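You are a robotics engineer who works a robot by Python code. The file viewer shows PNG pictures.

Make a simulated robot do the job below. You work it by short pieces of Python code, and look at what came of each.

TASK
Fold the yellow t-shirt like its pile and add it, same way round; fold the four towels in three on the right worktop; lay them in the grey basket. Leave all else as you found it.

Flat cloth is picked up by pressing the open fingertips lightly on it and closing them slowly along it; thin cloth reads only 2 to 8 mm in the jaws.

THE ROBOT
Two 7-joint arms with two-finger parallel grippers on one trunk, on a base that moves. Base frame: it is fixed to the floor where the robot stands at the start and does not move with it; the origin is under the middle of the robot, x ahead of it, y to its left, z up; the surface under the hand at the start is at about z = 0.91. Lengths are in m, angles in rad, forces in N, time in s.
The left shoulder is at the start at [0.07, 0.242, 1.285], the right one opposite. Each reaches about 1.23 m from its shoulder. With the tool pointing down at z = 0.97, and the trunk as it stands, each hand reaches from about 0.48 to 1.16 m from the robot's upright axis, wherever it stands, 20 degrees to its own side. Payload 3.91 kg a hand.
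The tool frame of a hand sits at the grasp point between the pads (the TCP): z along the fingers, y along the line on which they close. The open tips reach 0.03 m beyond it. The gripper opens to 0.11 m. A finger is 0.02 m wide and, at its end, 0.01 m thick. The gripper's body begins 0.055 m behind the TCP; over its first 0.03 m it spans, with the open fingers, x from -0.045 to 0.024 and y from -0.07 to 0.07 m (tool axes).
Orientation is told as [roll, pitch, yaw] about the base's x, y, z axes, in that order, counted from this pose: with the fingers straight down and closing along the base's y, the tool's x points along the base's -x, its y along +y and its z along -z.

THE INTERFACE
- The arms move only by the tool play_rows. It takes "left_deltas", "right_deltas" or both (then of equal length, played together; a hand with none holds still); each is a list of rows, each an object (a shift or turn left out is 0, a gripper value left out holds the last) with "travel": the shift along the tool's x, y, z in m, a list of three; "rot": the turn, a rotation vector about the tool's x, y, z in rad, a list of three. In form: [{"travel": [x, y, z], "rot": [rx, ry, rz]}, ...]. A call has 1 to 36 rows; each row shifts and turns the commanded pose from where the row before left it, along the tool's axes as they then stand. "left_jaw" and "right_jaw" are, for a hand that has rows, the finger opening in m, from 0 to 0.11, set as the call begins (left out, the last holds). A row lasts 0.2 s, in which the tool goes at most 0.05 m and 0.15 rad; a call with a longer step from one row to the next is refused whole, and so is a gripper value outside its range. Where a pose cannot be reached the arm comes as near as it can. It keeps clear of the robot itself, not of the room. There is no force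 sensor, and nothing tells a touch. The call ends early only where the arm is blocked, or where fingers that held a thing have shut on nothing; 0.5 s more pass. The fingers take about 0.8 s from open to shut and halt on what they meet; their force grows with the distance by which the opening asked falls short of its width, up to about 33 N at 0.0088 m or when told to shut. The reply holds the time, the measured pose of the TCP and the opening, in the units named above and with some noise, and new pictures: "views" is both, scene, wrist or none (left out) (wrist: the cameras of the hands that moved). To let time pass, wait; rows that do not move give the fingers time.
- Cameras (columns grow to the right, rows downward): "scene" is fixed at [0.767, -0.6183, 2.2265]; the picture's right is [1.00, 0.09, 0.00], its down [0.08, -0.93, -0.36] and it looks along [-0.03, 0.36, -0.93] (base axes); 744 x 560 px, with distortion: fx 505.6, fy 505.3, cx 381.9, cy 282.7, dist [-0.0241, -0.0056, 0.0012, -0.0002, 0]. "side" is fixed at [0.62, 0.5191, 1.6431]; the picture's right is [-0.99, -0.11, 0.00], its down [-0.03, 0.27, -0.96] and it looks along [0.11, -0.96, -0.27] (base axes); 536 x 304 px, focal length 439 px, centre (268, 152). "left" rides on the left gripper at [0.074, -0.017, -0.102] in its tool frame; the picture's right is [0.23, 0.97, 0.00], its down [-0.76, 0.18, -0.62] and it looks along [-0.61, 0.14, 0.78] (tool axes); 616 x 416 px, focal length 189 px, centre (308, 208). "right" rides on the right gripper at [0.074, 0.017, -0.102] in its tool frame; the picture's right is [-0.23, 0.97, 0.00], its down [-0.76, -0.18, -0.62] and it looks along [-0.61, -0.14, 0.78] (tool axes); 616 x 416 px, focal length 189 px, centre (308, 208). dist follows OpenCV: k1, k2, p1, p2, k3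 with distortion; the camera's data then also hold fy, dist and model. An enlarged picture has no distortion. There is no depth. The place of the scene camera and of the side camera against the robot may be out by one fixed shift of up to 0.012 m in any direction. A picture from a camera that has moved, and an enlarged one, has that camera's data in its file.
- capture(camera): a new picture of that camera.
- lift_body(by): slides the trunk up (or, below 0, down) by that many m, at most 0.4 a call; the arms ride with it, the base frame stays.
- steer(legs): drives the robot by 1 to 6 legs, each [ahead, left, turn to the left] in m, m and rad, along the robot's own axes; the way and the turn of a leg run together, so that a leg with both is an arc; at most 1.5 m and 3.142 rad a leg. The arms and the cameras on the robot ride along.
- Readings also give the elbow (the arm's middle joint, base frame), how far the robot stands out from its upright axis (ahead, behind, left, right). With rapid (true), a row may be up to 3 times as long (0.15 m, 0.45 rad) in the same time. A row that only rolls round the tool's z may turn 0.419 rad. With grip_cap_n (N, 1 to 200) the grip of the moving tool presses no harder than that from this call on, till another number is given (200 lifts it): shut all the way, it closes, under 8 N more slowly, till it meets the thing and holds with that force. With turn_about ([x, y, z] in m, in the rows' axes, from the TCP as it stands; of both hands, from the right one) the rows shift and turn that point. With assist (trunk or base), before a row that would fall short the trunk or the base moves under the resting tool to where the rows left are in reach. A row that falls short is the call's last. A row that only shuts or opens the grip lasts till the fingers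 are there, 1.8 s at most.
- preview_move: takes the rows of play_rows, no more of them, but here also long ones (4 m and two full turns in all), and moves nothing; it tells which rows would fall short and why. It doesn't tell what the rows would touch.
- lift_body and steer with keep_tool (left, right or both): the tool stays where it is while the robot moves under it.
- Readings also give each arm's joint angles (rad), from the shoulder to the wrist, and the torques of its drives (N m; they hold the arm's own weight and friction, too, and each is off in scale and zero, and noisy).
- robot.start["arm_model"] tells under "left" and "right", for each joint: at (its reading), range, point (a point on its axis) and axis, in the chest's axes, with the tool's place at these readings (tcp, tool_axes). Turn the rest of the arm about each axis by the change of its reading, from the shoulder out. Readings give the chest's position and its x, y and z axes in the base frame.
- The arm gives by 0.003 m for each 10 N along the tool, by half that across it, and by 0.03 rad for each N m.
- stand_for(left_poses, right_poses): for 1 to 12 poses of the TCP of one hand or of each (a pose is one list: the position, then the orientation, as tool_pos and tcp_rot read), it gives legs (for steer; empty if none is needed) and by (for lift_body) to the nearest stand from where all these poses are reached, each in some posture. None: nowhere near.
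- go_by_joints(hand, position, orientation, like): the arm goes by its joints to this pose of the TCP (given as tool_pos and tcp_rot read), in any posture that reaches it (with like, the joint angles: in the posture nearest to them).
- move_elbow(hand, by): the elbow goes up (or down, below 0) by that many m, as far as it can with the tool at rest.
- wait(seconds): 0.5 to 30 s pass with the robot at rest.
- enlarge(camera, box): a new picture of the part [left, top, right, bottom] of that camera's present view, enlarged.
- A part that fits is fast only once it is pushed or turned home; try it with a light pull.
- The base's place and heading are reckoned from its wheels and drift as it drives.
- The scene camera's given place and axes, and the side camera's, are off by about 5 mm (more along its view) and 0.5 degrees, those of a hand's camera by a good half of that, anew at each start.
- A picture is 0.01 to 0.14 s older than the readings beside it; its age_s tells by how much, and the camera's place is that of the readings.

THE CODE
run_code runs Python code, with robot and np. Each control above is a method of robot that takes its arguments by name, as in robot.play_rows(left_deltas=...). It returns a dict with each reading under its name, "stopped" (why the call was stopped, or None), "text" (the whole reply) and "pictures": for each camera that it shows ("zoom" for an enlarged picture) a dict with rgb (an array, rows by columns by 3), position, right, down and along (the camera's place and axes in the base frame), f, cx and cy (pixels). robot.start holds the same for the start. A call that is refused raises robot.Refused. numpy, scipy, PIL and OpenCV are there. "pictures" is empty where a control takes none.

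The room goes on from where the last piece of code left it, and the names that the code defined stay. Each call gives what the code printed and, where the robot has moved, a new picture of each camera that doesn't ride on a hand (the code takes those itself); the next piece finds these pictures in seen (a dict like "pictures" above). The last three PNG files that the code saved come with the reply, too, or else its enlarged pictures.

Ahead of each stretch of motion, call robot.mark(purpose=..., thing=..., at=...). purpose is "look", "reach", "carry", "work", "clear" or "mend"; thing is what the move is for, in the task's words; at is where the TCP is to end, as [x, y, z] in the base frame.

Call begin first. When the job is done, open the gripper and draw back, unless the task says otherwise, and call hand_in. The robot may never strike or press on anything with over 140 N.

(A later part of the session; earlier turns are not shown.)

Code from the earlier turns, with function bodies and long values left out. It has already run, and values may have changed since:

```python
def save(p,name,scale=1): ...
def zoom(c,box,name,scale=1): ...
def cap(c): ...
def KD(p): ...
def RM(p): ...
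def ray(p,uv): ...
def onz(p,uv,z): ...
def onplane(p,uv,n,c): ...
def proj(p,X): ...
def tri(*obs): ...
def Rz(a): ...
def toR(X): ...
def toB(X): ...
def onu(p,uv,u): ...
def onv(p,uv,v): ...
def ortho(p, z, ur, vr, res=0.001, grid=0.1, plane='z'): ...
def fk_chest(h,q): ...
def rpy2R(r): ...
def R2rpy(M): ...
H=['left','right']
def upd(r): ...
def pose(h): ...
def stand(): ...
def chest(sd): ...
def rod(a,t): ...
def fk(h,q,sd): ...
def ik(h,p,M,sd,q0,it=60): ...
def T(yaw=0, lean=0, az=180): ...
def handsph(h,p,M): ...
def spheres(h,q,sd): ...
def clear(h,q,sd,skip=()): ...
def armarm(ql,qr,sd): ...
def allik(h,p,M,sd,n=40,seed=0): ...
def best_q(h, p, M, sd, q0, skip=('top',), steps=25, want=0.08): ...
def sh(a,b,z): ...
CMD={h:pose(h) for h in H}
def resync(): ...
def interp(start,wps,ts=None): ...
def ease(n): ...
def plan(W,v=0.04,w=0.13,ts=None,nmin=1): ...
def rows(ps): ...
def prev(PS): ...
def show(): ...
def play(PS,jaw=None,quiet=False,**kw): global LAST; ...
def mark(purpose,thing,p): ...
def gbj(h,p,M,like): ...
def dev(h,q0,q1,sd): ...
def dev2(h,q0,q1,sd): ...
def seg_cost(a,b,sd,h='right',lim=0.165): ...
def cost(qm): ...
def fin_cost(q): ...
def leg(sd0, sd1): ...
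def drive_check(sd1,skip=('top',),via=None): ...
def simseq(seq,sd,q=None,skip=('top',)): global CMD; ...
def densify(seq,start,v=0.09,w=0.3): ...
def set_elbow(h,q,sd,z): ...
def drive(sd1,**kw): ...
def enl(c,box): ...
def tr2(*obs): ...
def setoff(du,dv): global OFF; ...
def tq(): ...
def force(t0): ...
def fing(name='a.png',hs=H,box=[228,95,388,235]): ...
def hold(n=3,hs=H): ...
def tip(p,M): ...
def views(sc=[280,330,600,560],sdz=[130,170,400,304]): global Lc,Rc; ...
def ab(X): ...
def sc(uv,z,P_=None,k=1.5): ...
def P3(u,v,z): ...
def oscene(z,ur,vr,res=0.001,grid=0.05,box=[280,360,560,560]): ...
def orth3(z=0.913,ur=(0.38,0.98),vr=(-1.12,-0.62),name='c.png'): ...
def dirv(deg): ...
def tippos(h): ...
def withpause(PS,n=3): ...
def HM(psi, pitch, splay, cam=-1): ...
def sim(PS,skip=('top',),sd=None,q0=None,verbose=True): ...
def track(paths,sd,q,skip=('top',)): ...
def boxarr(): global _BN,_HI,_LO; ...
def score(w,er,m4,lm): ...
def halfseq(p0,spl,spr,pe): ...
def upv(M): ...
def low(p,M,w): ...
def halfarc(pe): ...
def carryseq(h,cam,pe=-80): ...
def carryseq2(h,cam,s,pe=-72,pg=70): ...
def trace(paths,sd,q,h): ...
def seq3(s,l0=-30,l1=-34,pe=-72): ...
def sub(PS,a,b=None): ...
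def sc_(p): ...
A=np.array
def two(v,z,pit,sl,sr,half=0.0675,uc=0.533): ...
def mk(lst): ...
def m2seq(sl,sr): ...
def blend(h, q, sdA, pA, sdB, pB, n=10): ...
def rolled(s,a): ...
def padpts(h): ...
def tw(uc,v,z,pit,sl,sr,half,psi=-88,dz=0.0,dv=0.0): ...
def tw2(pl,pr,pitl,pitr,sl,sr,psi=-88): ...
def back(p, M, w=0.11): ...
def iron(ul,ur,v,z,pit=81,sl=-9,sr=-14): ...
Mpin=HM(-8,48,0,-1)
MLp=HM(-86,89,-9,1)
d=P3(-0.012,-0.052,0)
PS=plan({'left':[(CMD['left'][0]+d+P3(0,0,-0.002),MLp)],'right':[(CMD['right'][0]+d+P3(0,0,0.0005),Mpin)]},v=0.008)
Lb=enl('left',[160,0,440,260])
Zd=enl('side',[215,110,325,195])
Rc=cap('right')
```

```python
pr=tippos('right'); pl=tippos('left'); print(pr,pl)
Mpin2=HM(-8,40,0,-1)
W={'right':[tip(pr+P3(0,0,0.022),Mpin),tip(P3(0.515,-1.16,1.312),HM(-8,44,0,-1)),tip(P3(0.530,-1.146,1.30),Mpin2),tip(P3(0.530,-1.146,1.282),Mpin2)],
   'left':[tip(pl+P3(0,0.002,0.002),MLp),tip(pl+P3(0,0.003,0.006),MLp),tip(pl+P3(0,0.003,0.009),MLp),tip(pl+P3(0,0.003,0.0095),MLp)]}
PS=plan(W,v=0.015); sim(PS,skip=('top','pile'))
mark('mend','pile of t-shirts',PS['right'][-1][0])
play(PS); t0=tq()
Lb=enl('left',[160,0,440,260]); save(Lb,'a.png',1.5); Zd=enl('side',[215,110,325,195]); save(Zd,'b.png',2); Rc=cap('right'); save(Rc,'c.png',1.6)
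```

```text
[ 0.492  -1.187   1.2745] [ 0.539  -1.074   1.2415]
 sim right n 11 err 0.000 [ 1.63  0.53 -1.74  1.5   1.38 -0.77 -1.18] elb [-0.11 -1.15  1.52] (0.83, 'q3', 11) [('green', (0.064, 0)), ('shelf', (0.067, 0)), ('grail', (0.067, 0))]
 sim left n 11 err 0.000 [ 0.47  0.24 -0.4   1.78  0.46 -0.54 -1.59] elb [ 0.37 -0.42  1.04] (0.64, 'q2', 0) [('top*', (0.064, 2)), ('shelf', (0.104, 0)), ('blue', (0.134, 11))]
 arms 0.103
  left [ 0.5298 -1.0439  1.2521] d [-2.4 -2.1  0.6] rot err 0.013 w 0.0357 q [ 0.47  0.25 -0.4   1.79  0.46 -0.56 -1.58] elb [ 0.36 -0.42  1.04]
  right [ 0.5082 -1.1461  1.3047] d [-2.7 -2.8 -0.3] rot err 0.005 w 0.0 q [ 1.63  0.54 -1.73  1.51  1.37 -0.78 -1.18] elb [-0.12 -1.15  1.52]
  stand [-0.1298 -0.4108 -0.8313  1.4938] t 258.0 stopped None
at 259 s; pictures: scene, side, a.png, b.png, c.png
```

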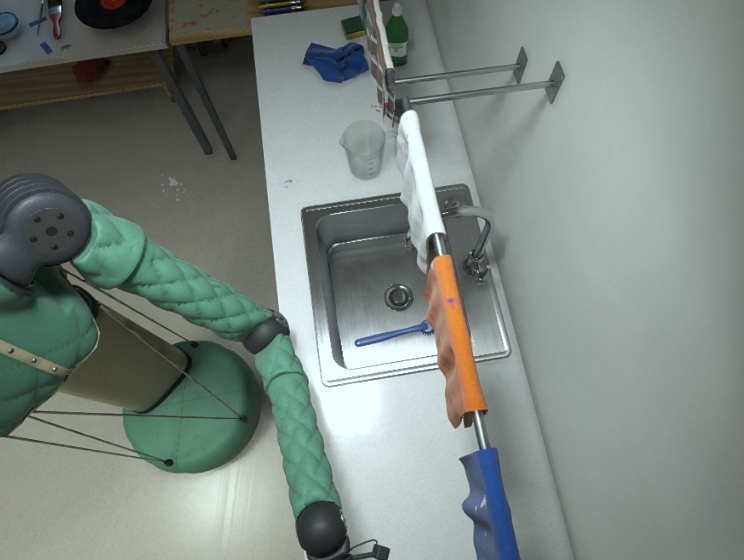

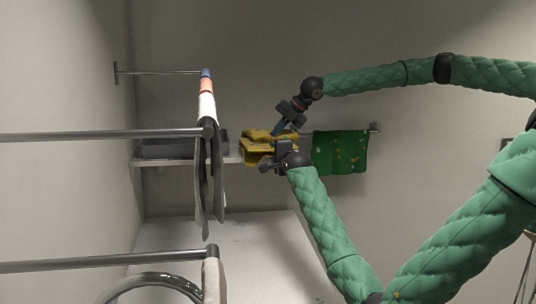

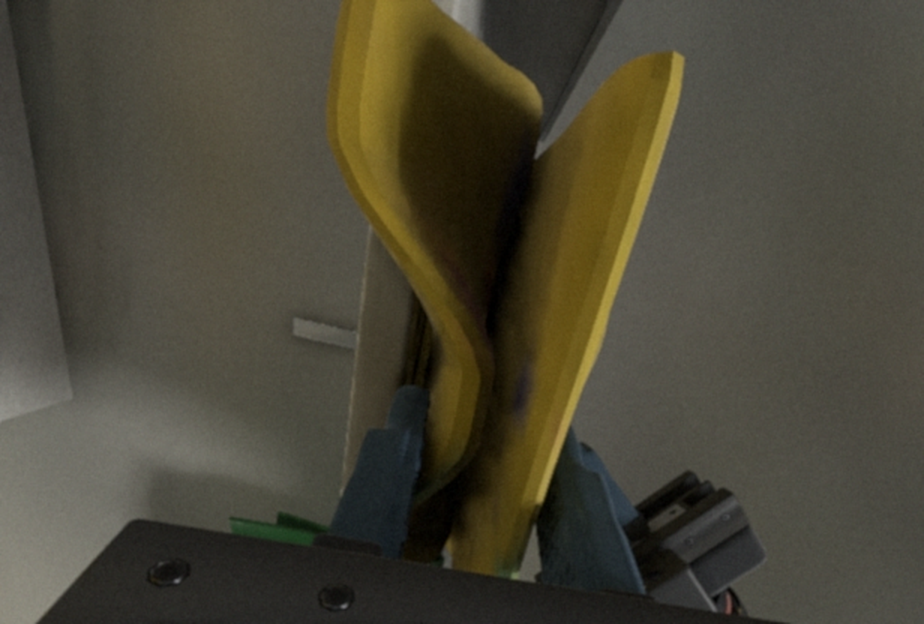

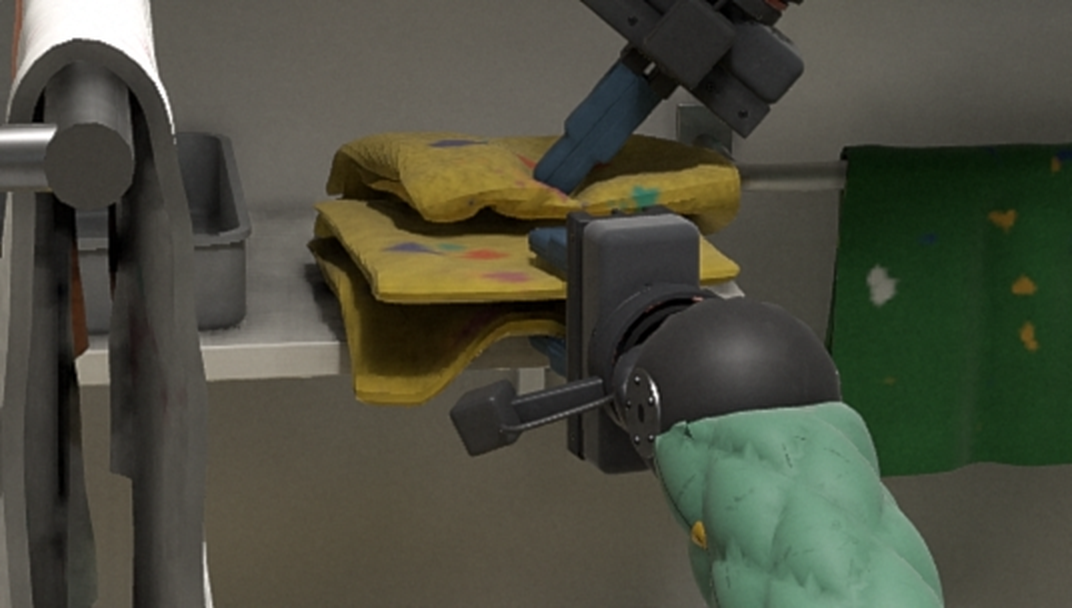

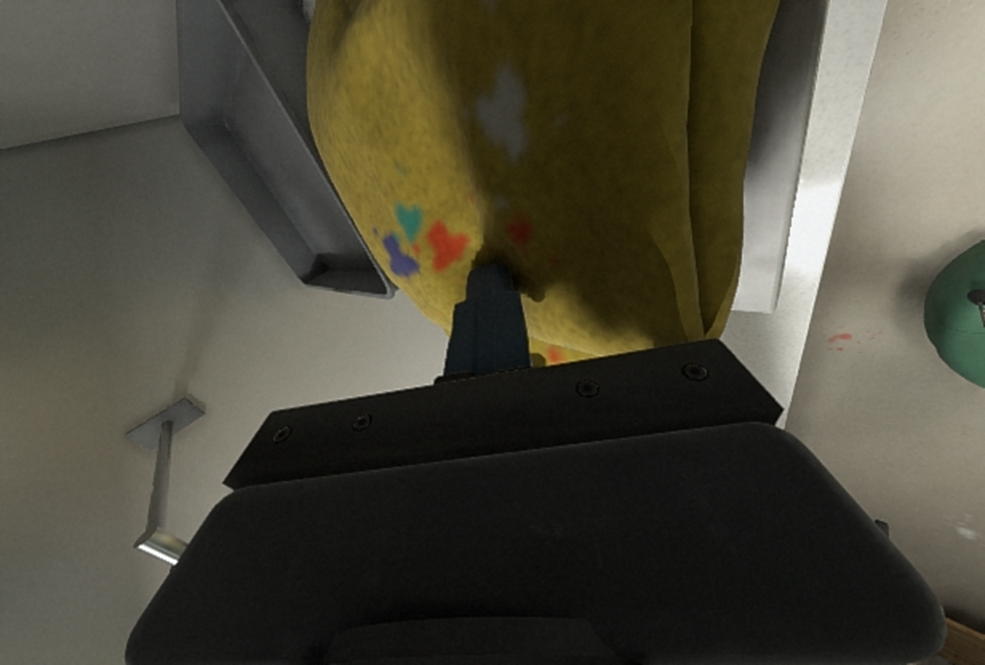

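```python
pl=tippos('left')
W={'left':[tip(pl+P3(0,-0.008,0.0005),MLp),tip(pl+P3(0,-0.038,0.001),MLp)],'right':[tip(P3(0.530,-1.146,1.2795),Mpin2),tip(P3(0.530,-1.145,1.2795),Mpin2)]}
PS=plan(W,v=0.007)
mark('mend','pile of t-shirts',PS['left'][-1][0])
play(PS); print(force(t0))
Lb=enl('left',[160,0,440,260]); save(Lb,'a.png',1.5); Zd=enl('side',[215,110,325,195]); save(Zd,'b.png',2); Rc=cap('right'); save(Rc,'c.png',1.6)
```

```text
left [ 0.5312 -1.0746  1.2544] d [-1.1  5.2  1.9] rot err 0.024 w 0.0355 q [ 0.52  0.22 -0.43  1.72  0.44 -0.55 -1.58] elb [ 0.37 -0.45  1.05]
  right [ 0.5092 -1.1455  1.3046] d [-1.7 -3.2  2.1] rot err 0.007 w 0.0 q [ 1.63  0.53 -1.73  1.5   1.37 -0.77 -1.18] elb [-0.12 -1.15  1.52]
  stand [-0.1298 -0.4107 -0.8313  1.4939] t 260.8 stopped None
{'left': array([-1. , 28.6,  1.6]), 'right': array([ 5.1, -6.1,  3.9])}
at 262 s; pictures: scene, side, a.png, b.png, c.png
```

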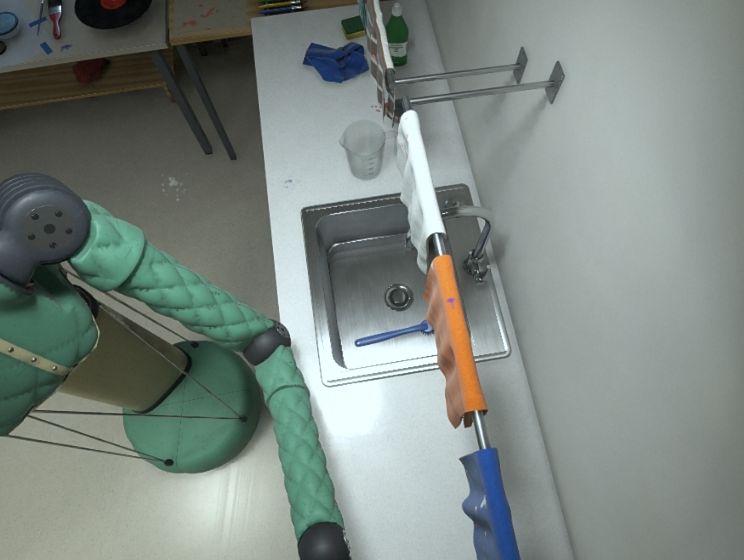

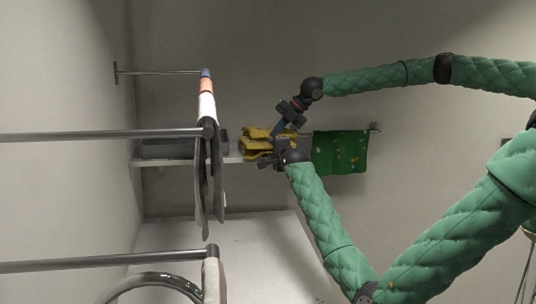

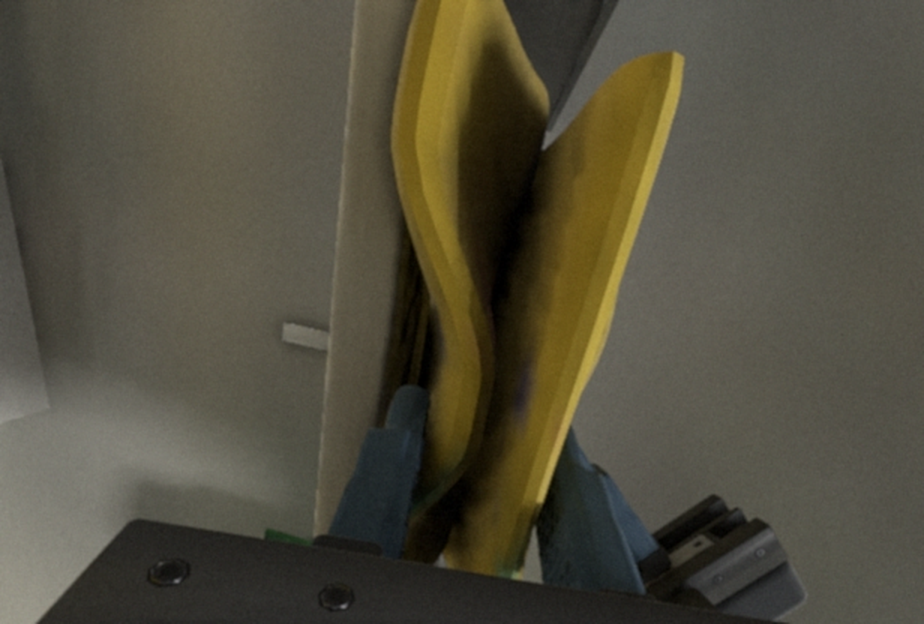

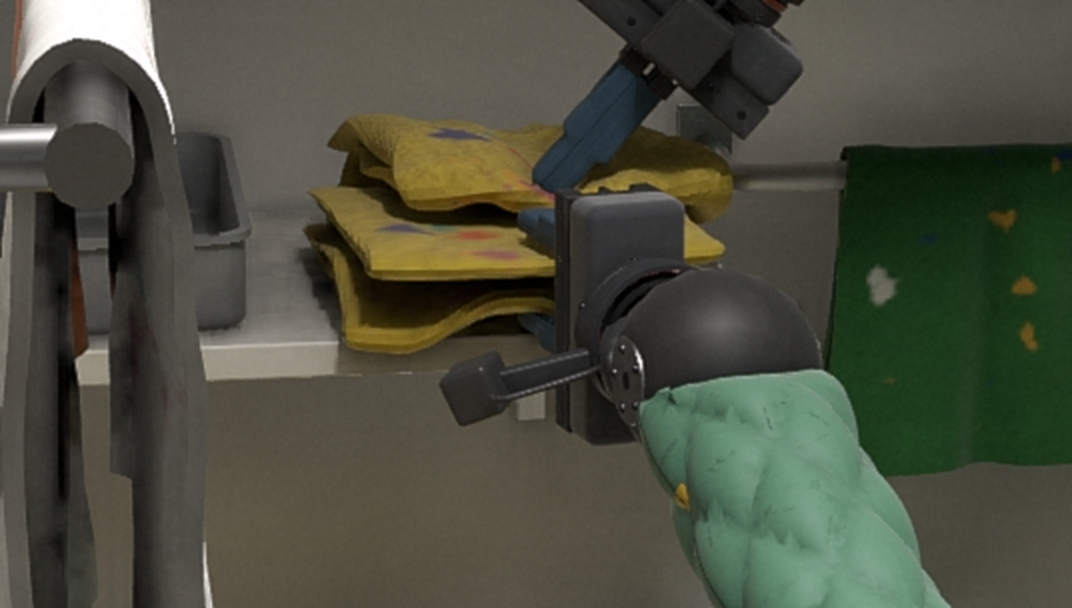

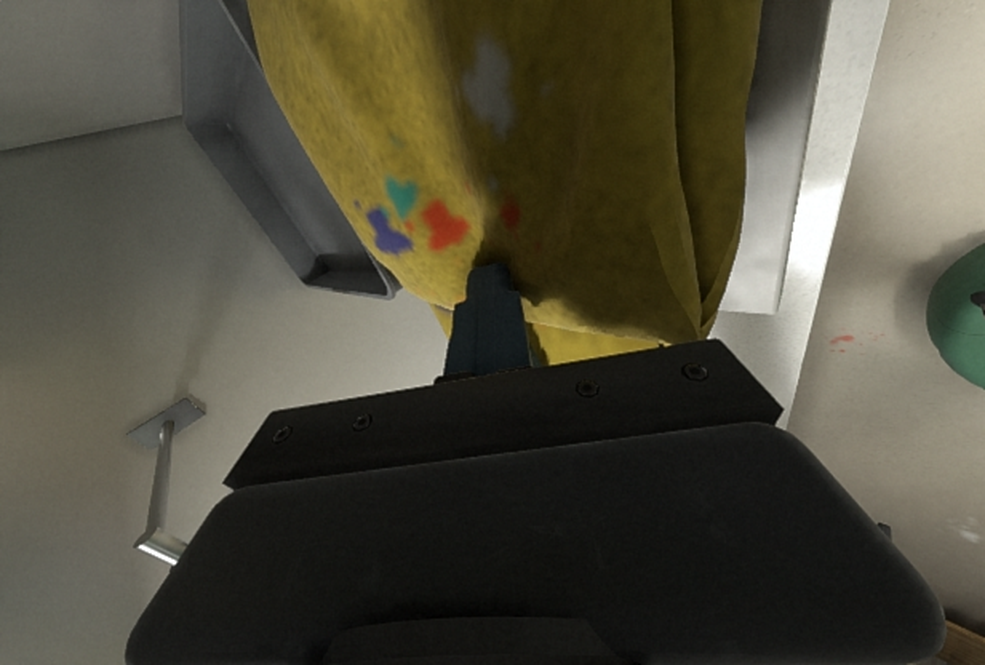

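```python
pl=tippos('left'); pr=tippos('right'); pa=pose('left')[0]+0.03*pose('left')[1][:,2]; print(pl,pa)
mark('mend','pile of t-shirts',P3(0.58,-1.04,1.31))
W={'left':[tip(P3(pl[0],-1.103,1.2555),MLp)],'right':[tip(pr+P3(0,0.002,0.02),Mpin2)]}
PS=plan(W,v=0.01); play({h:PS[h]+[PS[h][-1]]*2 for h in H},jaw={'left':0.048},quiet=True,grip_cap_n=25)
W={'left':[tip(P3(0.539,-1.07,1.2555),MLp),tip(P3(0.540,-1.02,1.254),MLp),tip(P3(0.558,-1.01,1.30),HM(-87,76,-8,1)),tip(P3(0.585,-1.05,1.325),HM(-88,62,-10,1))],
   'right':[tip(P3(0.515,-1.14,1.325),HM(-18,42,-3,-1)),tip(P3(0.475,-1.115,1.34),HM(-45,48,-12,-1)),tip(P3(0.44,-1.08,1.335),HM(-72,56,-22,-1)),tip(P3(0.44,-1.06,1.325),HM(-88,62,-28,-1))]}
PS=plan(W,v=0.02,w=0.11); sim(PS,skip=('top','pile'))
play(PS,jaw={'right':0.04})
Lb=enl('left',[180,20,420,250]); Rb=enl('right',[220,20,460,250]); save(Lb,'a.png',2); save(Rb,'c.png',2); Zd=enl('side',[215,110,325,195]); save(Zd,'b.png',2)
```

```text
[ 0.539 -1.109  1.252] [ 0.5377 -1.1038  1.2532]
 sim left n 17 err 0.000 [ 0.74  0.37 -0.46  1.79  0.6  -1.16 -1.53] elb [ 0.49 -0.46  1.14] (0.59, 'q4', 12) [('blue', (0.042, 17)), ('top*', (0.057, 8)), ('shelf', (0.075, 0))]
 sim right n 17 err 0.000 [ 1.58  0.51 -1.73  1.96  0.37 -1.55  0.4 ] elb [-0.09 -1.15  1.49] (0.46, 'q6', 17) [('shelf', (0.105, 0)), ('wallR', (0.118, 0)), ('grail', (0.121, 0))]
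 arms 0.074
  left [ 0.577  -1.0263  1.3395] d [-1.9 -2.2  0.6] rot err 0.003 w 0.0477 q [ 0.75  0.38 -0.47  1.8   0.61 -1.16 -1.51] elb [ 0.48 -0.45  1.14]
  right [ 0.4231 -1.0396  1.3367] d [-2.  -2.5 -0.7] rot err 0.004 w 0.04 q [ 1.58  0.51 -1.72  1.96  0.37 -1.56  0.39] elb [-0.1  -1.14  1.49]
  stand [-0.1298 -0.4108 -0.8313  1.4936] t 267.7 stopped None
at 268 s; pictures: scene, side, a.png, c.png, b.png
```

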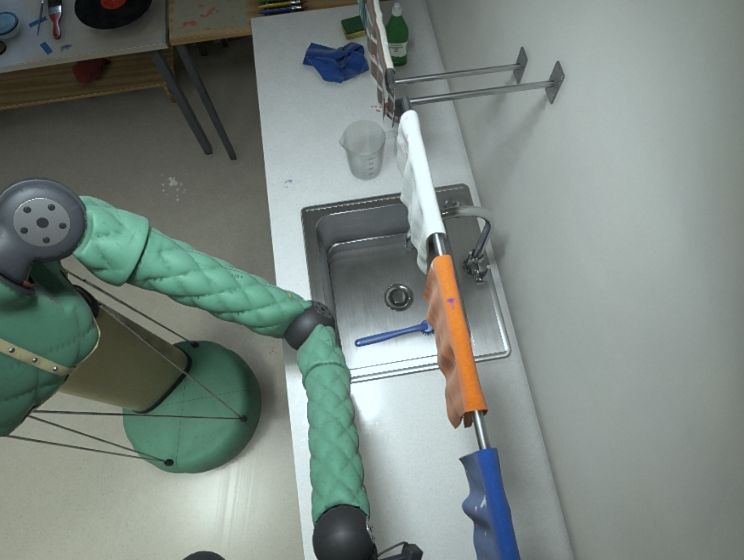

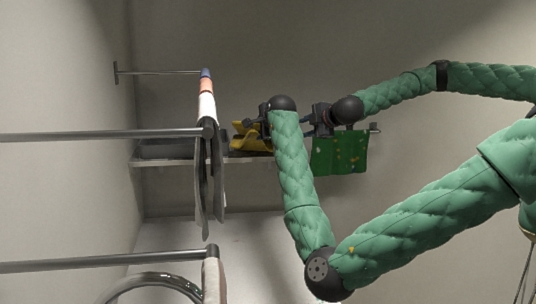

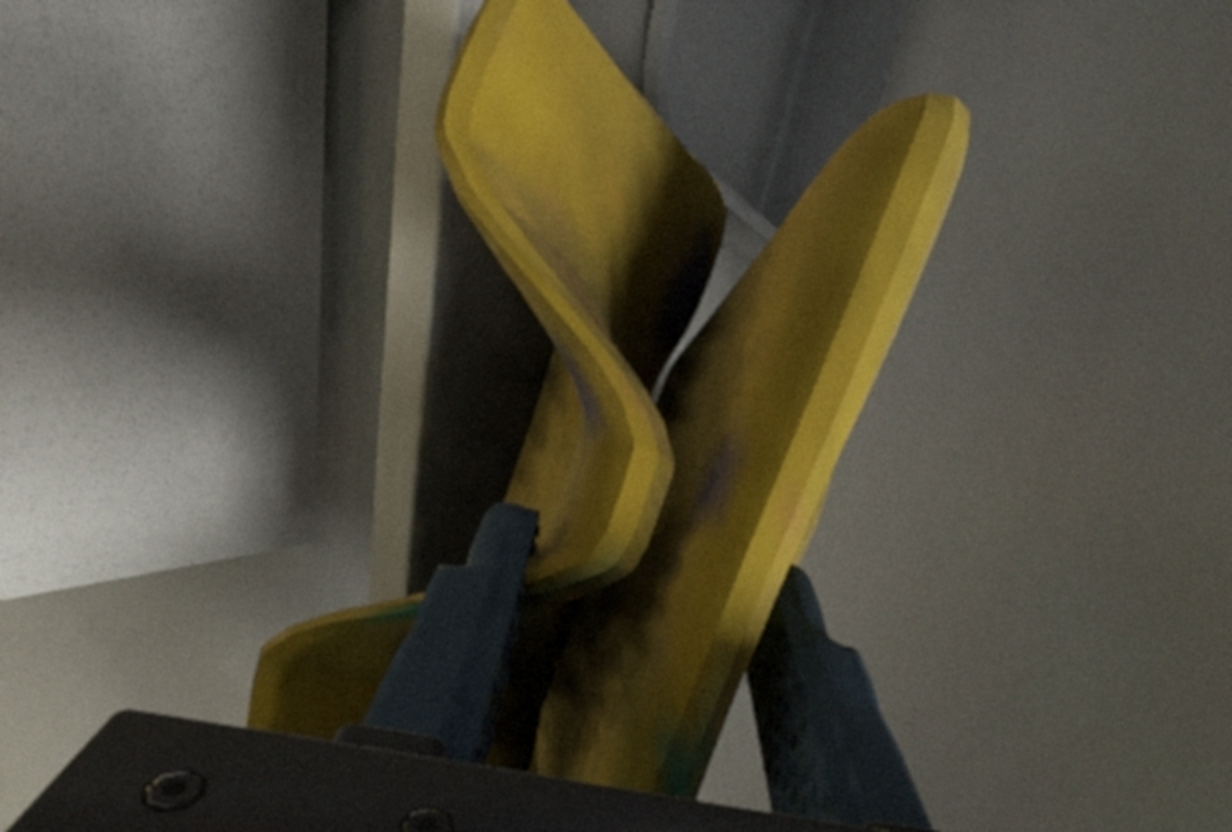

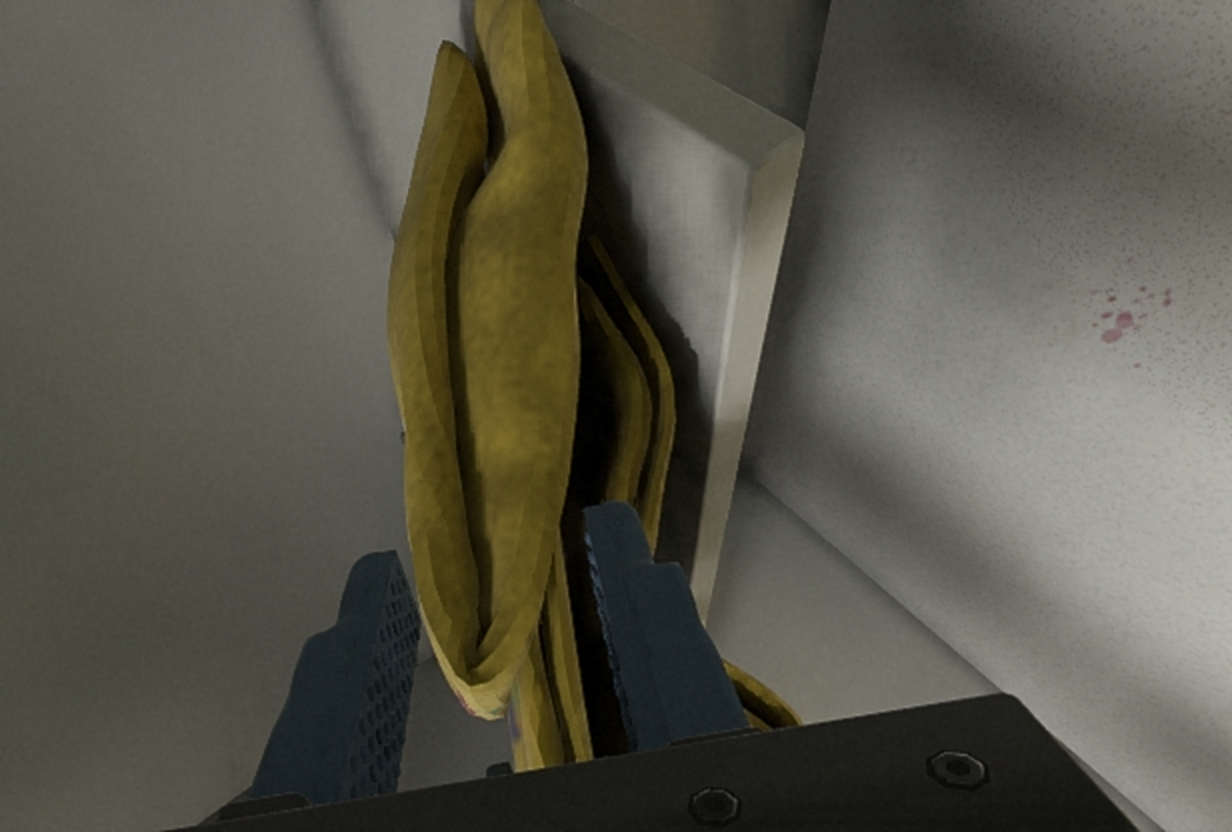

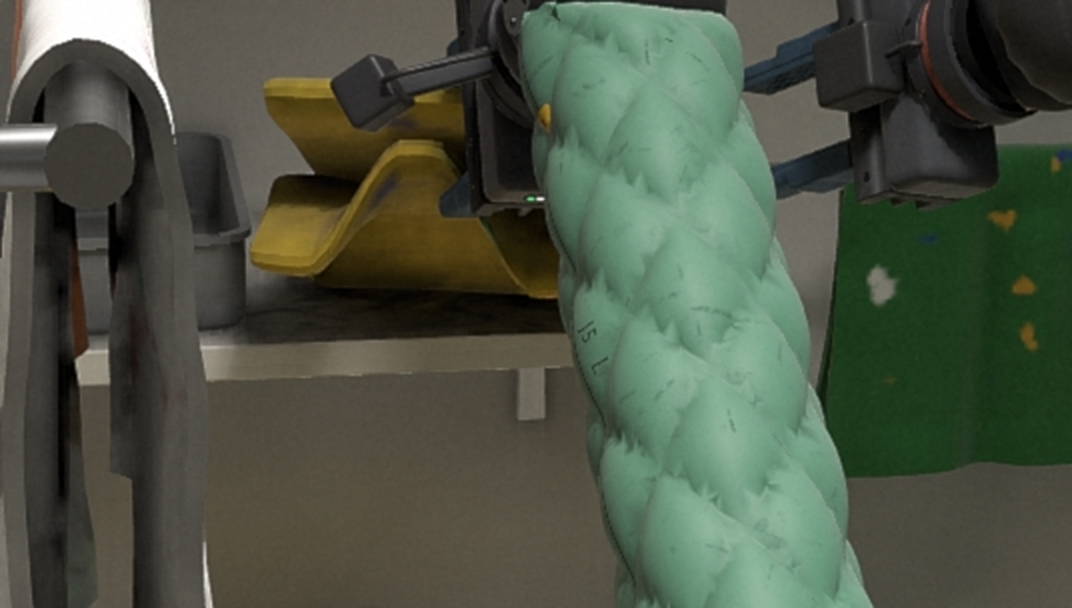

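```python
mark('mend','pile of t-shirts',CMD['left'][0])
play(hold(1,['left']),jaw={'left':0.0},grip_cap_n=12)
Rb=enl('right',[220,20,460,250]); save(Rb,'c.png',2); Lc=cap('left'); save(Lc,'a.png',1.6); Zs=enl('scene',[270,440,430,560]); save(Zs,'b.png',1.3)
for nm,uv in [('inner notch',(472,678)),('nose',(490,712)),('side low',(565,480)),('side top',(410,500)),('chest collar corner',(448,42)),('hem corner',(510,0)),('mid side',(565,720)),('bot side',(670,420))]:
    print(nm,[onu(Rb,A(uv)/2,u_).round(3) for u_ in(0.45,0.47,0.49,0.51)])
print({k:X.round(3) for k,X in padpts('right').items()})
```

```text
left [ 0.5772 -1.0265  1.3392] d [-1.7 -2.4  0.3] rot err 0.007 w 0.0349 q [ 0.75  0.38 -0.47  1.8   0.61 -1.15 -1.52] elb [ 0.48 -0.45  1.14]
  right [ 0.4224 -1.0399  1.3372] d [-2.8 -2.8 -0.2] rot err 0.004 w 0.04 q [ 1.58  0.51 -1.72  1.96  0.37 -1.56  0.39] elb [-0.11 -1.14  1.49]
  stand [-0.1298 -0.4108 -0.8313  1.4936] t 272.8 stopped None
inner notch [array([ 0.45 , -1.054,  1.343]), array([ 0.47 , -1.063,  1.343]), array([ 0.49 , -1.072,  1.342]), array([ 0.51 , -1.081,  1.341])]
nose [array([ 0.45 , -1.045,  1.345]), array([ 0.47 , -1.052,  1.344]), array([ 0.49 , -1.06 ,  1.344]), array([ 0.51 , -1.068,  1.343])]
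side low [array([ 0.45 , -1.083,  1.295]), array([ 0.47 , -1.096,  1.288]), array([ 0.49, -1.11,  1.28]), array([ 0.51 , -1.123,  1.273])]
side top [array([ 0.45 , -1.105,  1.329]), array([ 0.47 , -1.122,  1.326]), array([ 0.49 , -1.138,  1.323]), array([ 0.51 , -1.154,  1.32 ])]
chest collar corner [array([ 0.45 , -1.264,  1.213]), array([ 0.47 , -1.302,  1.195]), array([ 0.49 , -1.341,  1.176]), array([ 0.51 , -1.379,  1.157])]
hem corner [array([ 0.45 , -1.265,  1.185]), array([ 0.47 , -1.303,  1.162]), array([ 0.49 , -1.342,  1.139]), array([ 0.51 , -1.38 ,  1.116])]
mid side [array([ 0.45 , -1.033,  1.333]), array([ 0.47 , -1.039,  1.33 ]), array([ 0.49 , -1.045,  1.328]), array([ 0.51 , -1.051,  1.326])]
bot side [array([ 0.45 , -1.08 ,  1.265]), array([ 0.47 , -1.092,  1.253]), array([ 0.49 , -1.105,  1.241]), array([ 0.51 , -1.118,  1.23 ])]
{(-1, -1): array([ 0.446, -1.068,  1.345]), (-1, 1): array([ 0.446, -1.049,  1.309]), (1, -1): array([ 0.429, -1.077,  1.34 ]), (1, 1): array([ 0.428, -1.058,  1.305])}
at 274 s; pictures: scene, side, c.png, a.png, b.png
```

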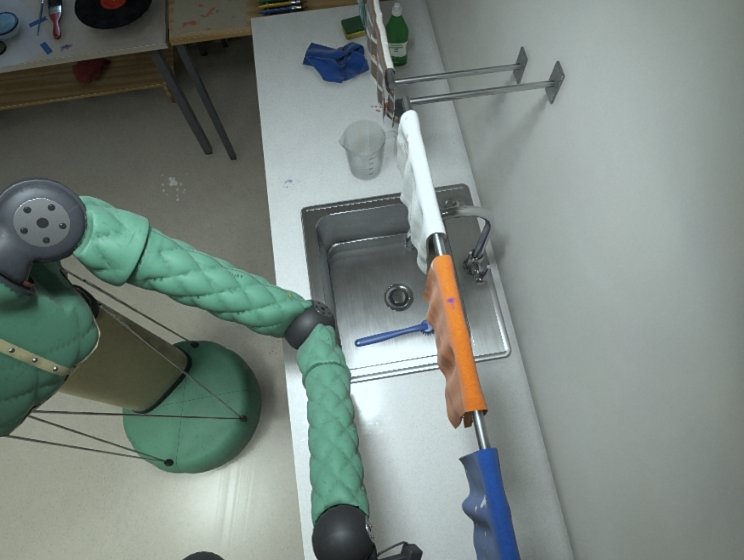

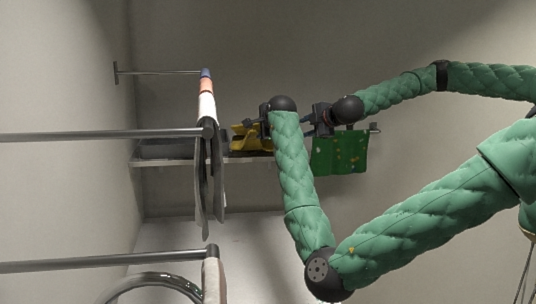

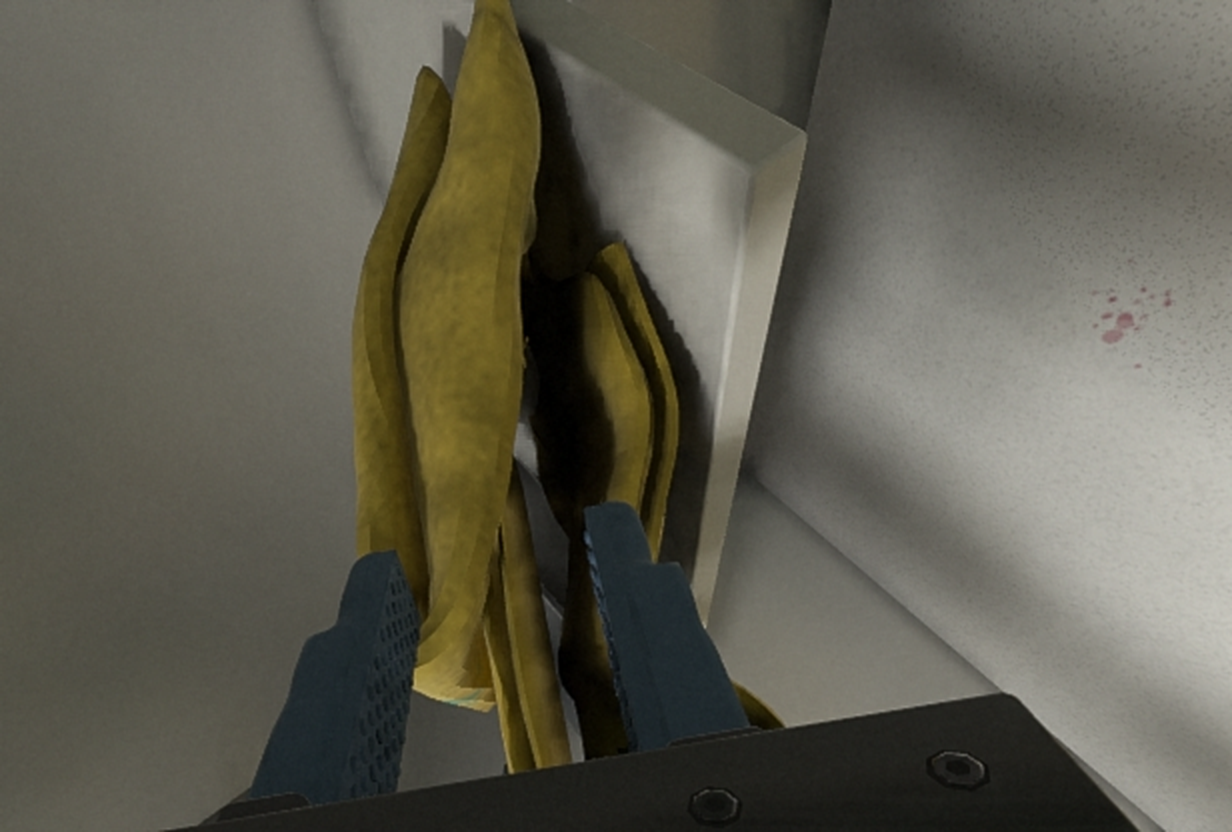

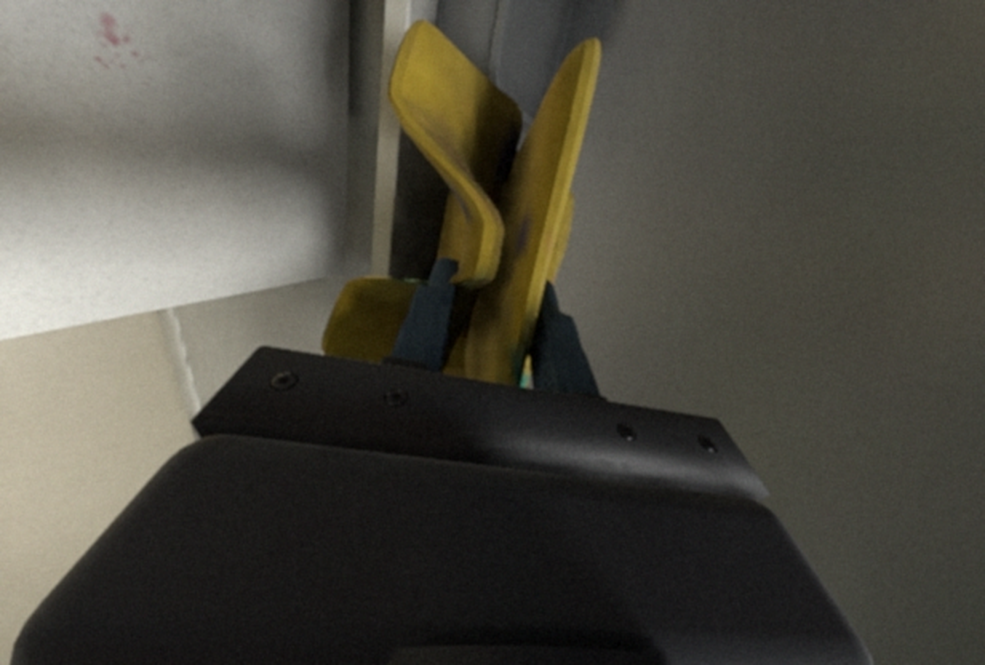

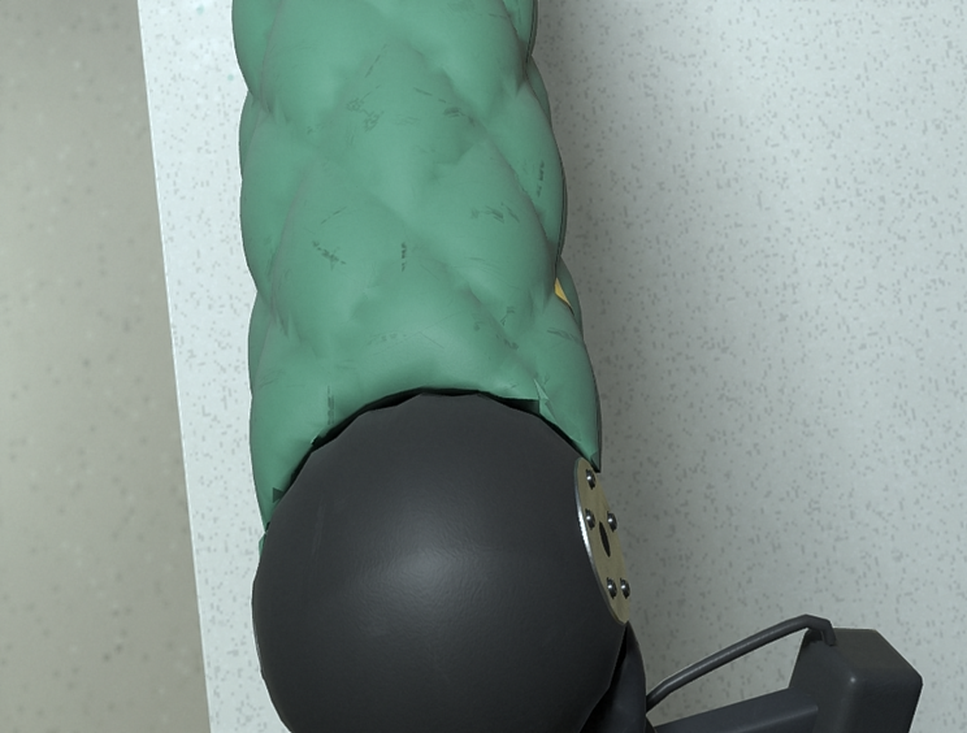

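```python
MRn=HM(-88,62,-30,-1)
mark('mend','yellow t-shirt',P3(0.47,-1.07,1.36))
play(plan({'right':[tip(P3(0.441,-1.052,1.352),MRn)]},v=0.015),jaw={'right':0.055},grip_cap_n=25)
Rb2=enl('right',[220,20,460,250]); save(Rb2,'c.png',2)
```

```text
left [ 0.5766 -1.0258  1.3394] d [-2.3 -1.7  0.5] rot err 0.006 w 0.0351 q [ 0.75  0.38 -0.48  1.8   0.61 -1.16 -1.51] elb [ 0.48 -0.45  1.14]
  right [ 0.4223 -1.0325  1.3644] d [-2.9 -2.9  0.2] rot err 0.004 w 0.055 q [ 1.6   0.52 -1.69  1.99  0.39 -1.55  0.37] elb [-0.11 -1.15  1.5 ]
  stand [-0.1298 -0.4108 -0.8313  1.4935] t 275.0 stopped None
at 275 s; pictures: scene, side, c.png
```

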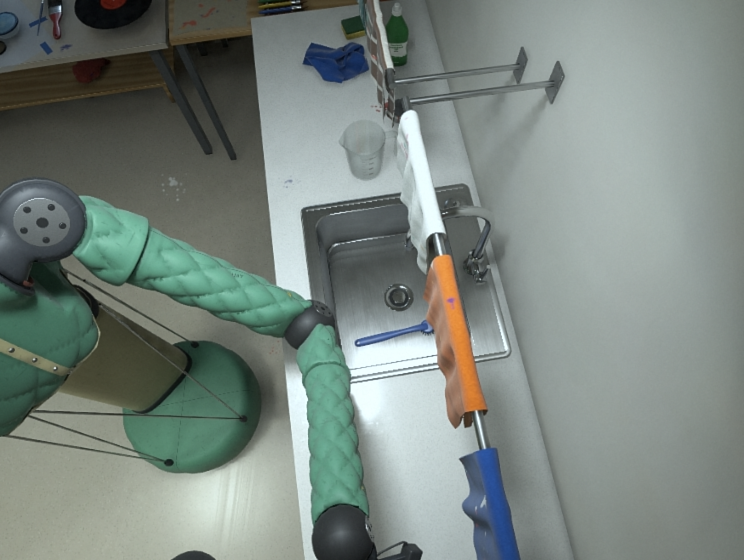

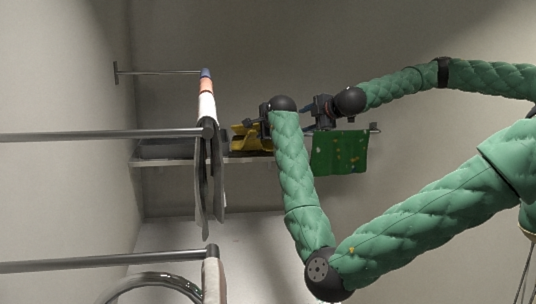

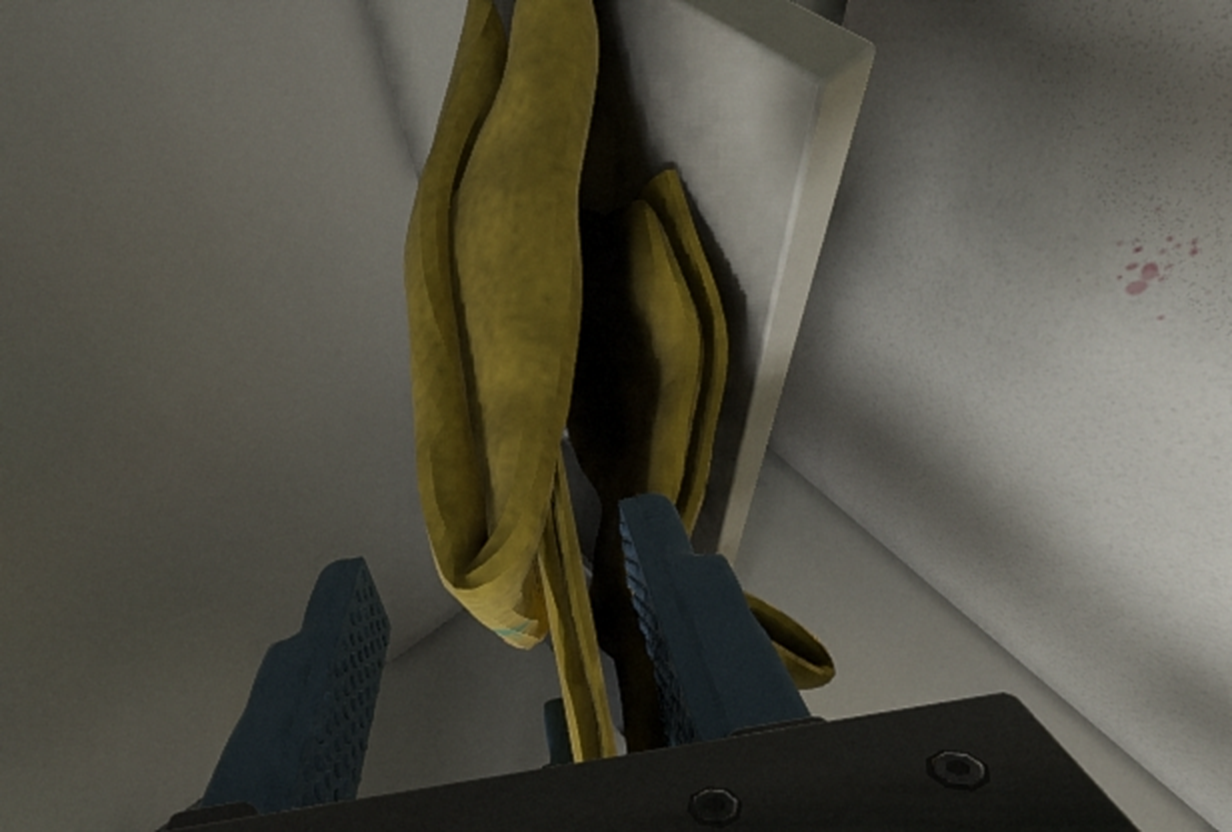

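```python
for nm,a,b in [('teal',(468,700),(510,633)),('side mid',(402,275),(457,190)),('bot collar',(618,243),(672,168)),('hem/mid cross',(500,530),(553,475)),('nose far',(487,710),(528,648)),('notch',(415,655),(458,580))]:
    print(nm,tr2((Rb,A(a)/2),(Rb2,A(b)/2)))
for nm,uv in [('nose corner',(452,597)),('under',(540,540)),('top',(425,500)),('mid top edge',(548,600)),('mid top edge2',(572,755))]:
    print(nm,[onu(Rb2,A(uv)/2,u_).round(3) for u_ in(0.465,0.48,0.495,0.51)])
```

```text
teal (array([ 0.5496, -1.0934,  1.3463]), [0.0006, 0.0006])
side mid (array([ 0.4432, -1.1694,  1.29  ]), [0.001, 0.001])
bot collar (array([ 0.4624, -1.1512,  1.2254]), [0.0, 0.0])
hem/mid cross (array([ 0.5164, -1.1227,  1.3013]), [0.0023, 0.0023])
nose far (array([ 0.5692, -1.0925,  1.3421]), [0.0001, 0.0001])
notch (array([ 0.5171, -1.1061,  1.3525]), [0.0016, 0.0016])
nose corner [array([ 0.465, -1.074,  1.362]), array([ 0.48 , -1.083,  1.361]), array([ 0.495, -1.091,  1.36 ]), array([ 0.51 , -1.1  ,  1.359])]
under [array([ 0.465, -1.073,  1.334]), array([ 0.48 , -1.081,  1.331]), array([ 0.495, -1.089,  1.327]), array([ 0.51 , -1.098,  1.323])]
top [array([ 0.465, -1.105,  1.351]), array([ 0.48 , -1.116,  1.349]), array([ 0.495, -1.127,  1.347]), array([ 0.51 , -1.139,  1.345])]
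mid top edge [array([ 0.465, -1.057,  1.343]), array([ 0.48 , -1.064,  1.34 ]), array([ 0.495, -1.071,  1.337]), array([ 0.51 , -1.078,  1.334])]
mid top edge2 [array([ 0.465, -1.021,  1.363]), array([ 0.48 , -1.024,  1.361]), array([ 0.495, -1.028,  1.36 ]), array([ 0.51 , -1.031,  1.359])]
at 275 s; pictures: none, as the robot has not moved
```

```python
MRn=HM(-88,62,-40,-1); gR=P3(0.521,-1.120,1.348)
PS=plan({'right':[tip(gR-0.055*MRn[:,2],MRn),tip(gR,MRn)]},v=0.015); sim(PS,skip=('top','pile'))
print(gR-0.055*MRn[:,2])
mark('mend','yellow t-shirt',PS['right'][-1][0])
play(PS,jaw={'right':0.045})
Rb3=enl('right',[220,20,460,250]); save(Rb3,'c.png',2); Lb=enl('left',[220,60,420,250]); save(Lb,'a.png',1.5)
```

```text
sim right n 9 err 0.000 [ 1.57  0.51 -1.69  1.76  0.32 -1.19  0.31] elb [-0.09 -1.15  1.49] (0.47, 'q6', 0) [('shelf', (0.118, 9)), ('wallR', (0.137, 4)), ('green', (0.203, 9))]
 arms 0.047
[ 0.4844 -1.0841  1.3678]
  left [ 0.5768 -1.0267  1.3384] d [-2.1 -2.6 -0.5] rot err 0.008 w 0.0351 q [ 0.74  0.39 -0.48  1.8   0.61 -1.15 -1.52] elb [ 0.48 -0.45  1.15]
  right [ 0.4983 -1.1035  1.3601] d [-2.7 -3.1  1.3] rot err 0.006 w 0.0442 q [ 1.57  0.51 -1.69  1.77  0.31 -1.2   0.31] elb [-0.1  -1.14  1.49]
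  stand [-0.1298 -0.4108 -0.8313  1.4967] t 277.3 stopped None
at 278 s; pictures: scene, side, c.png, a.png
```

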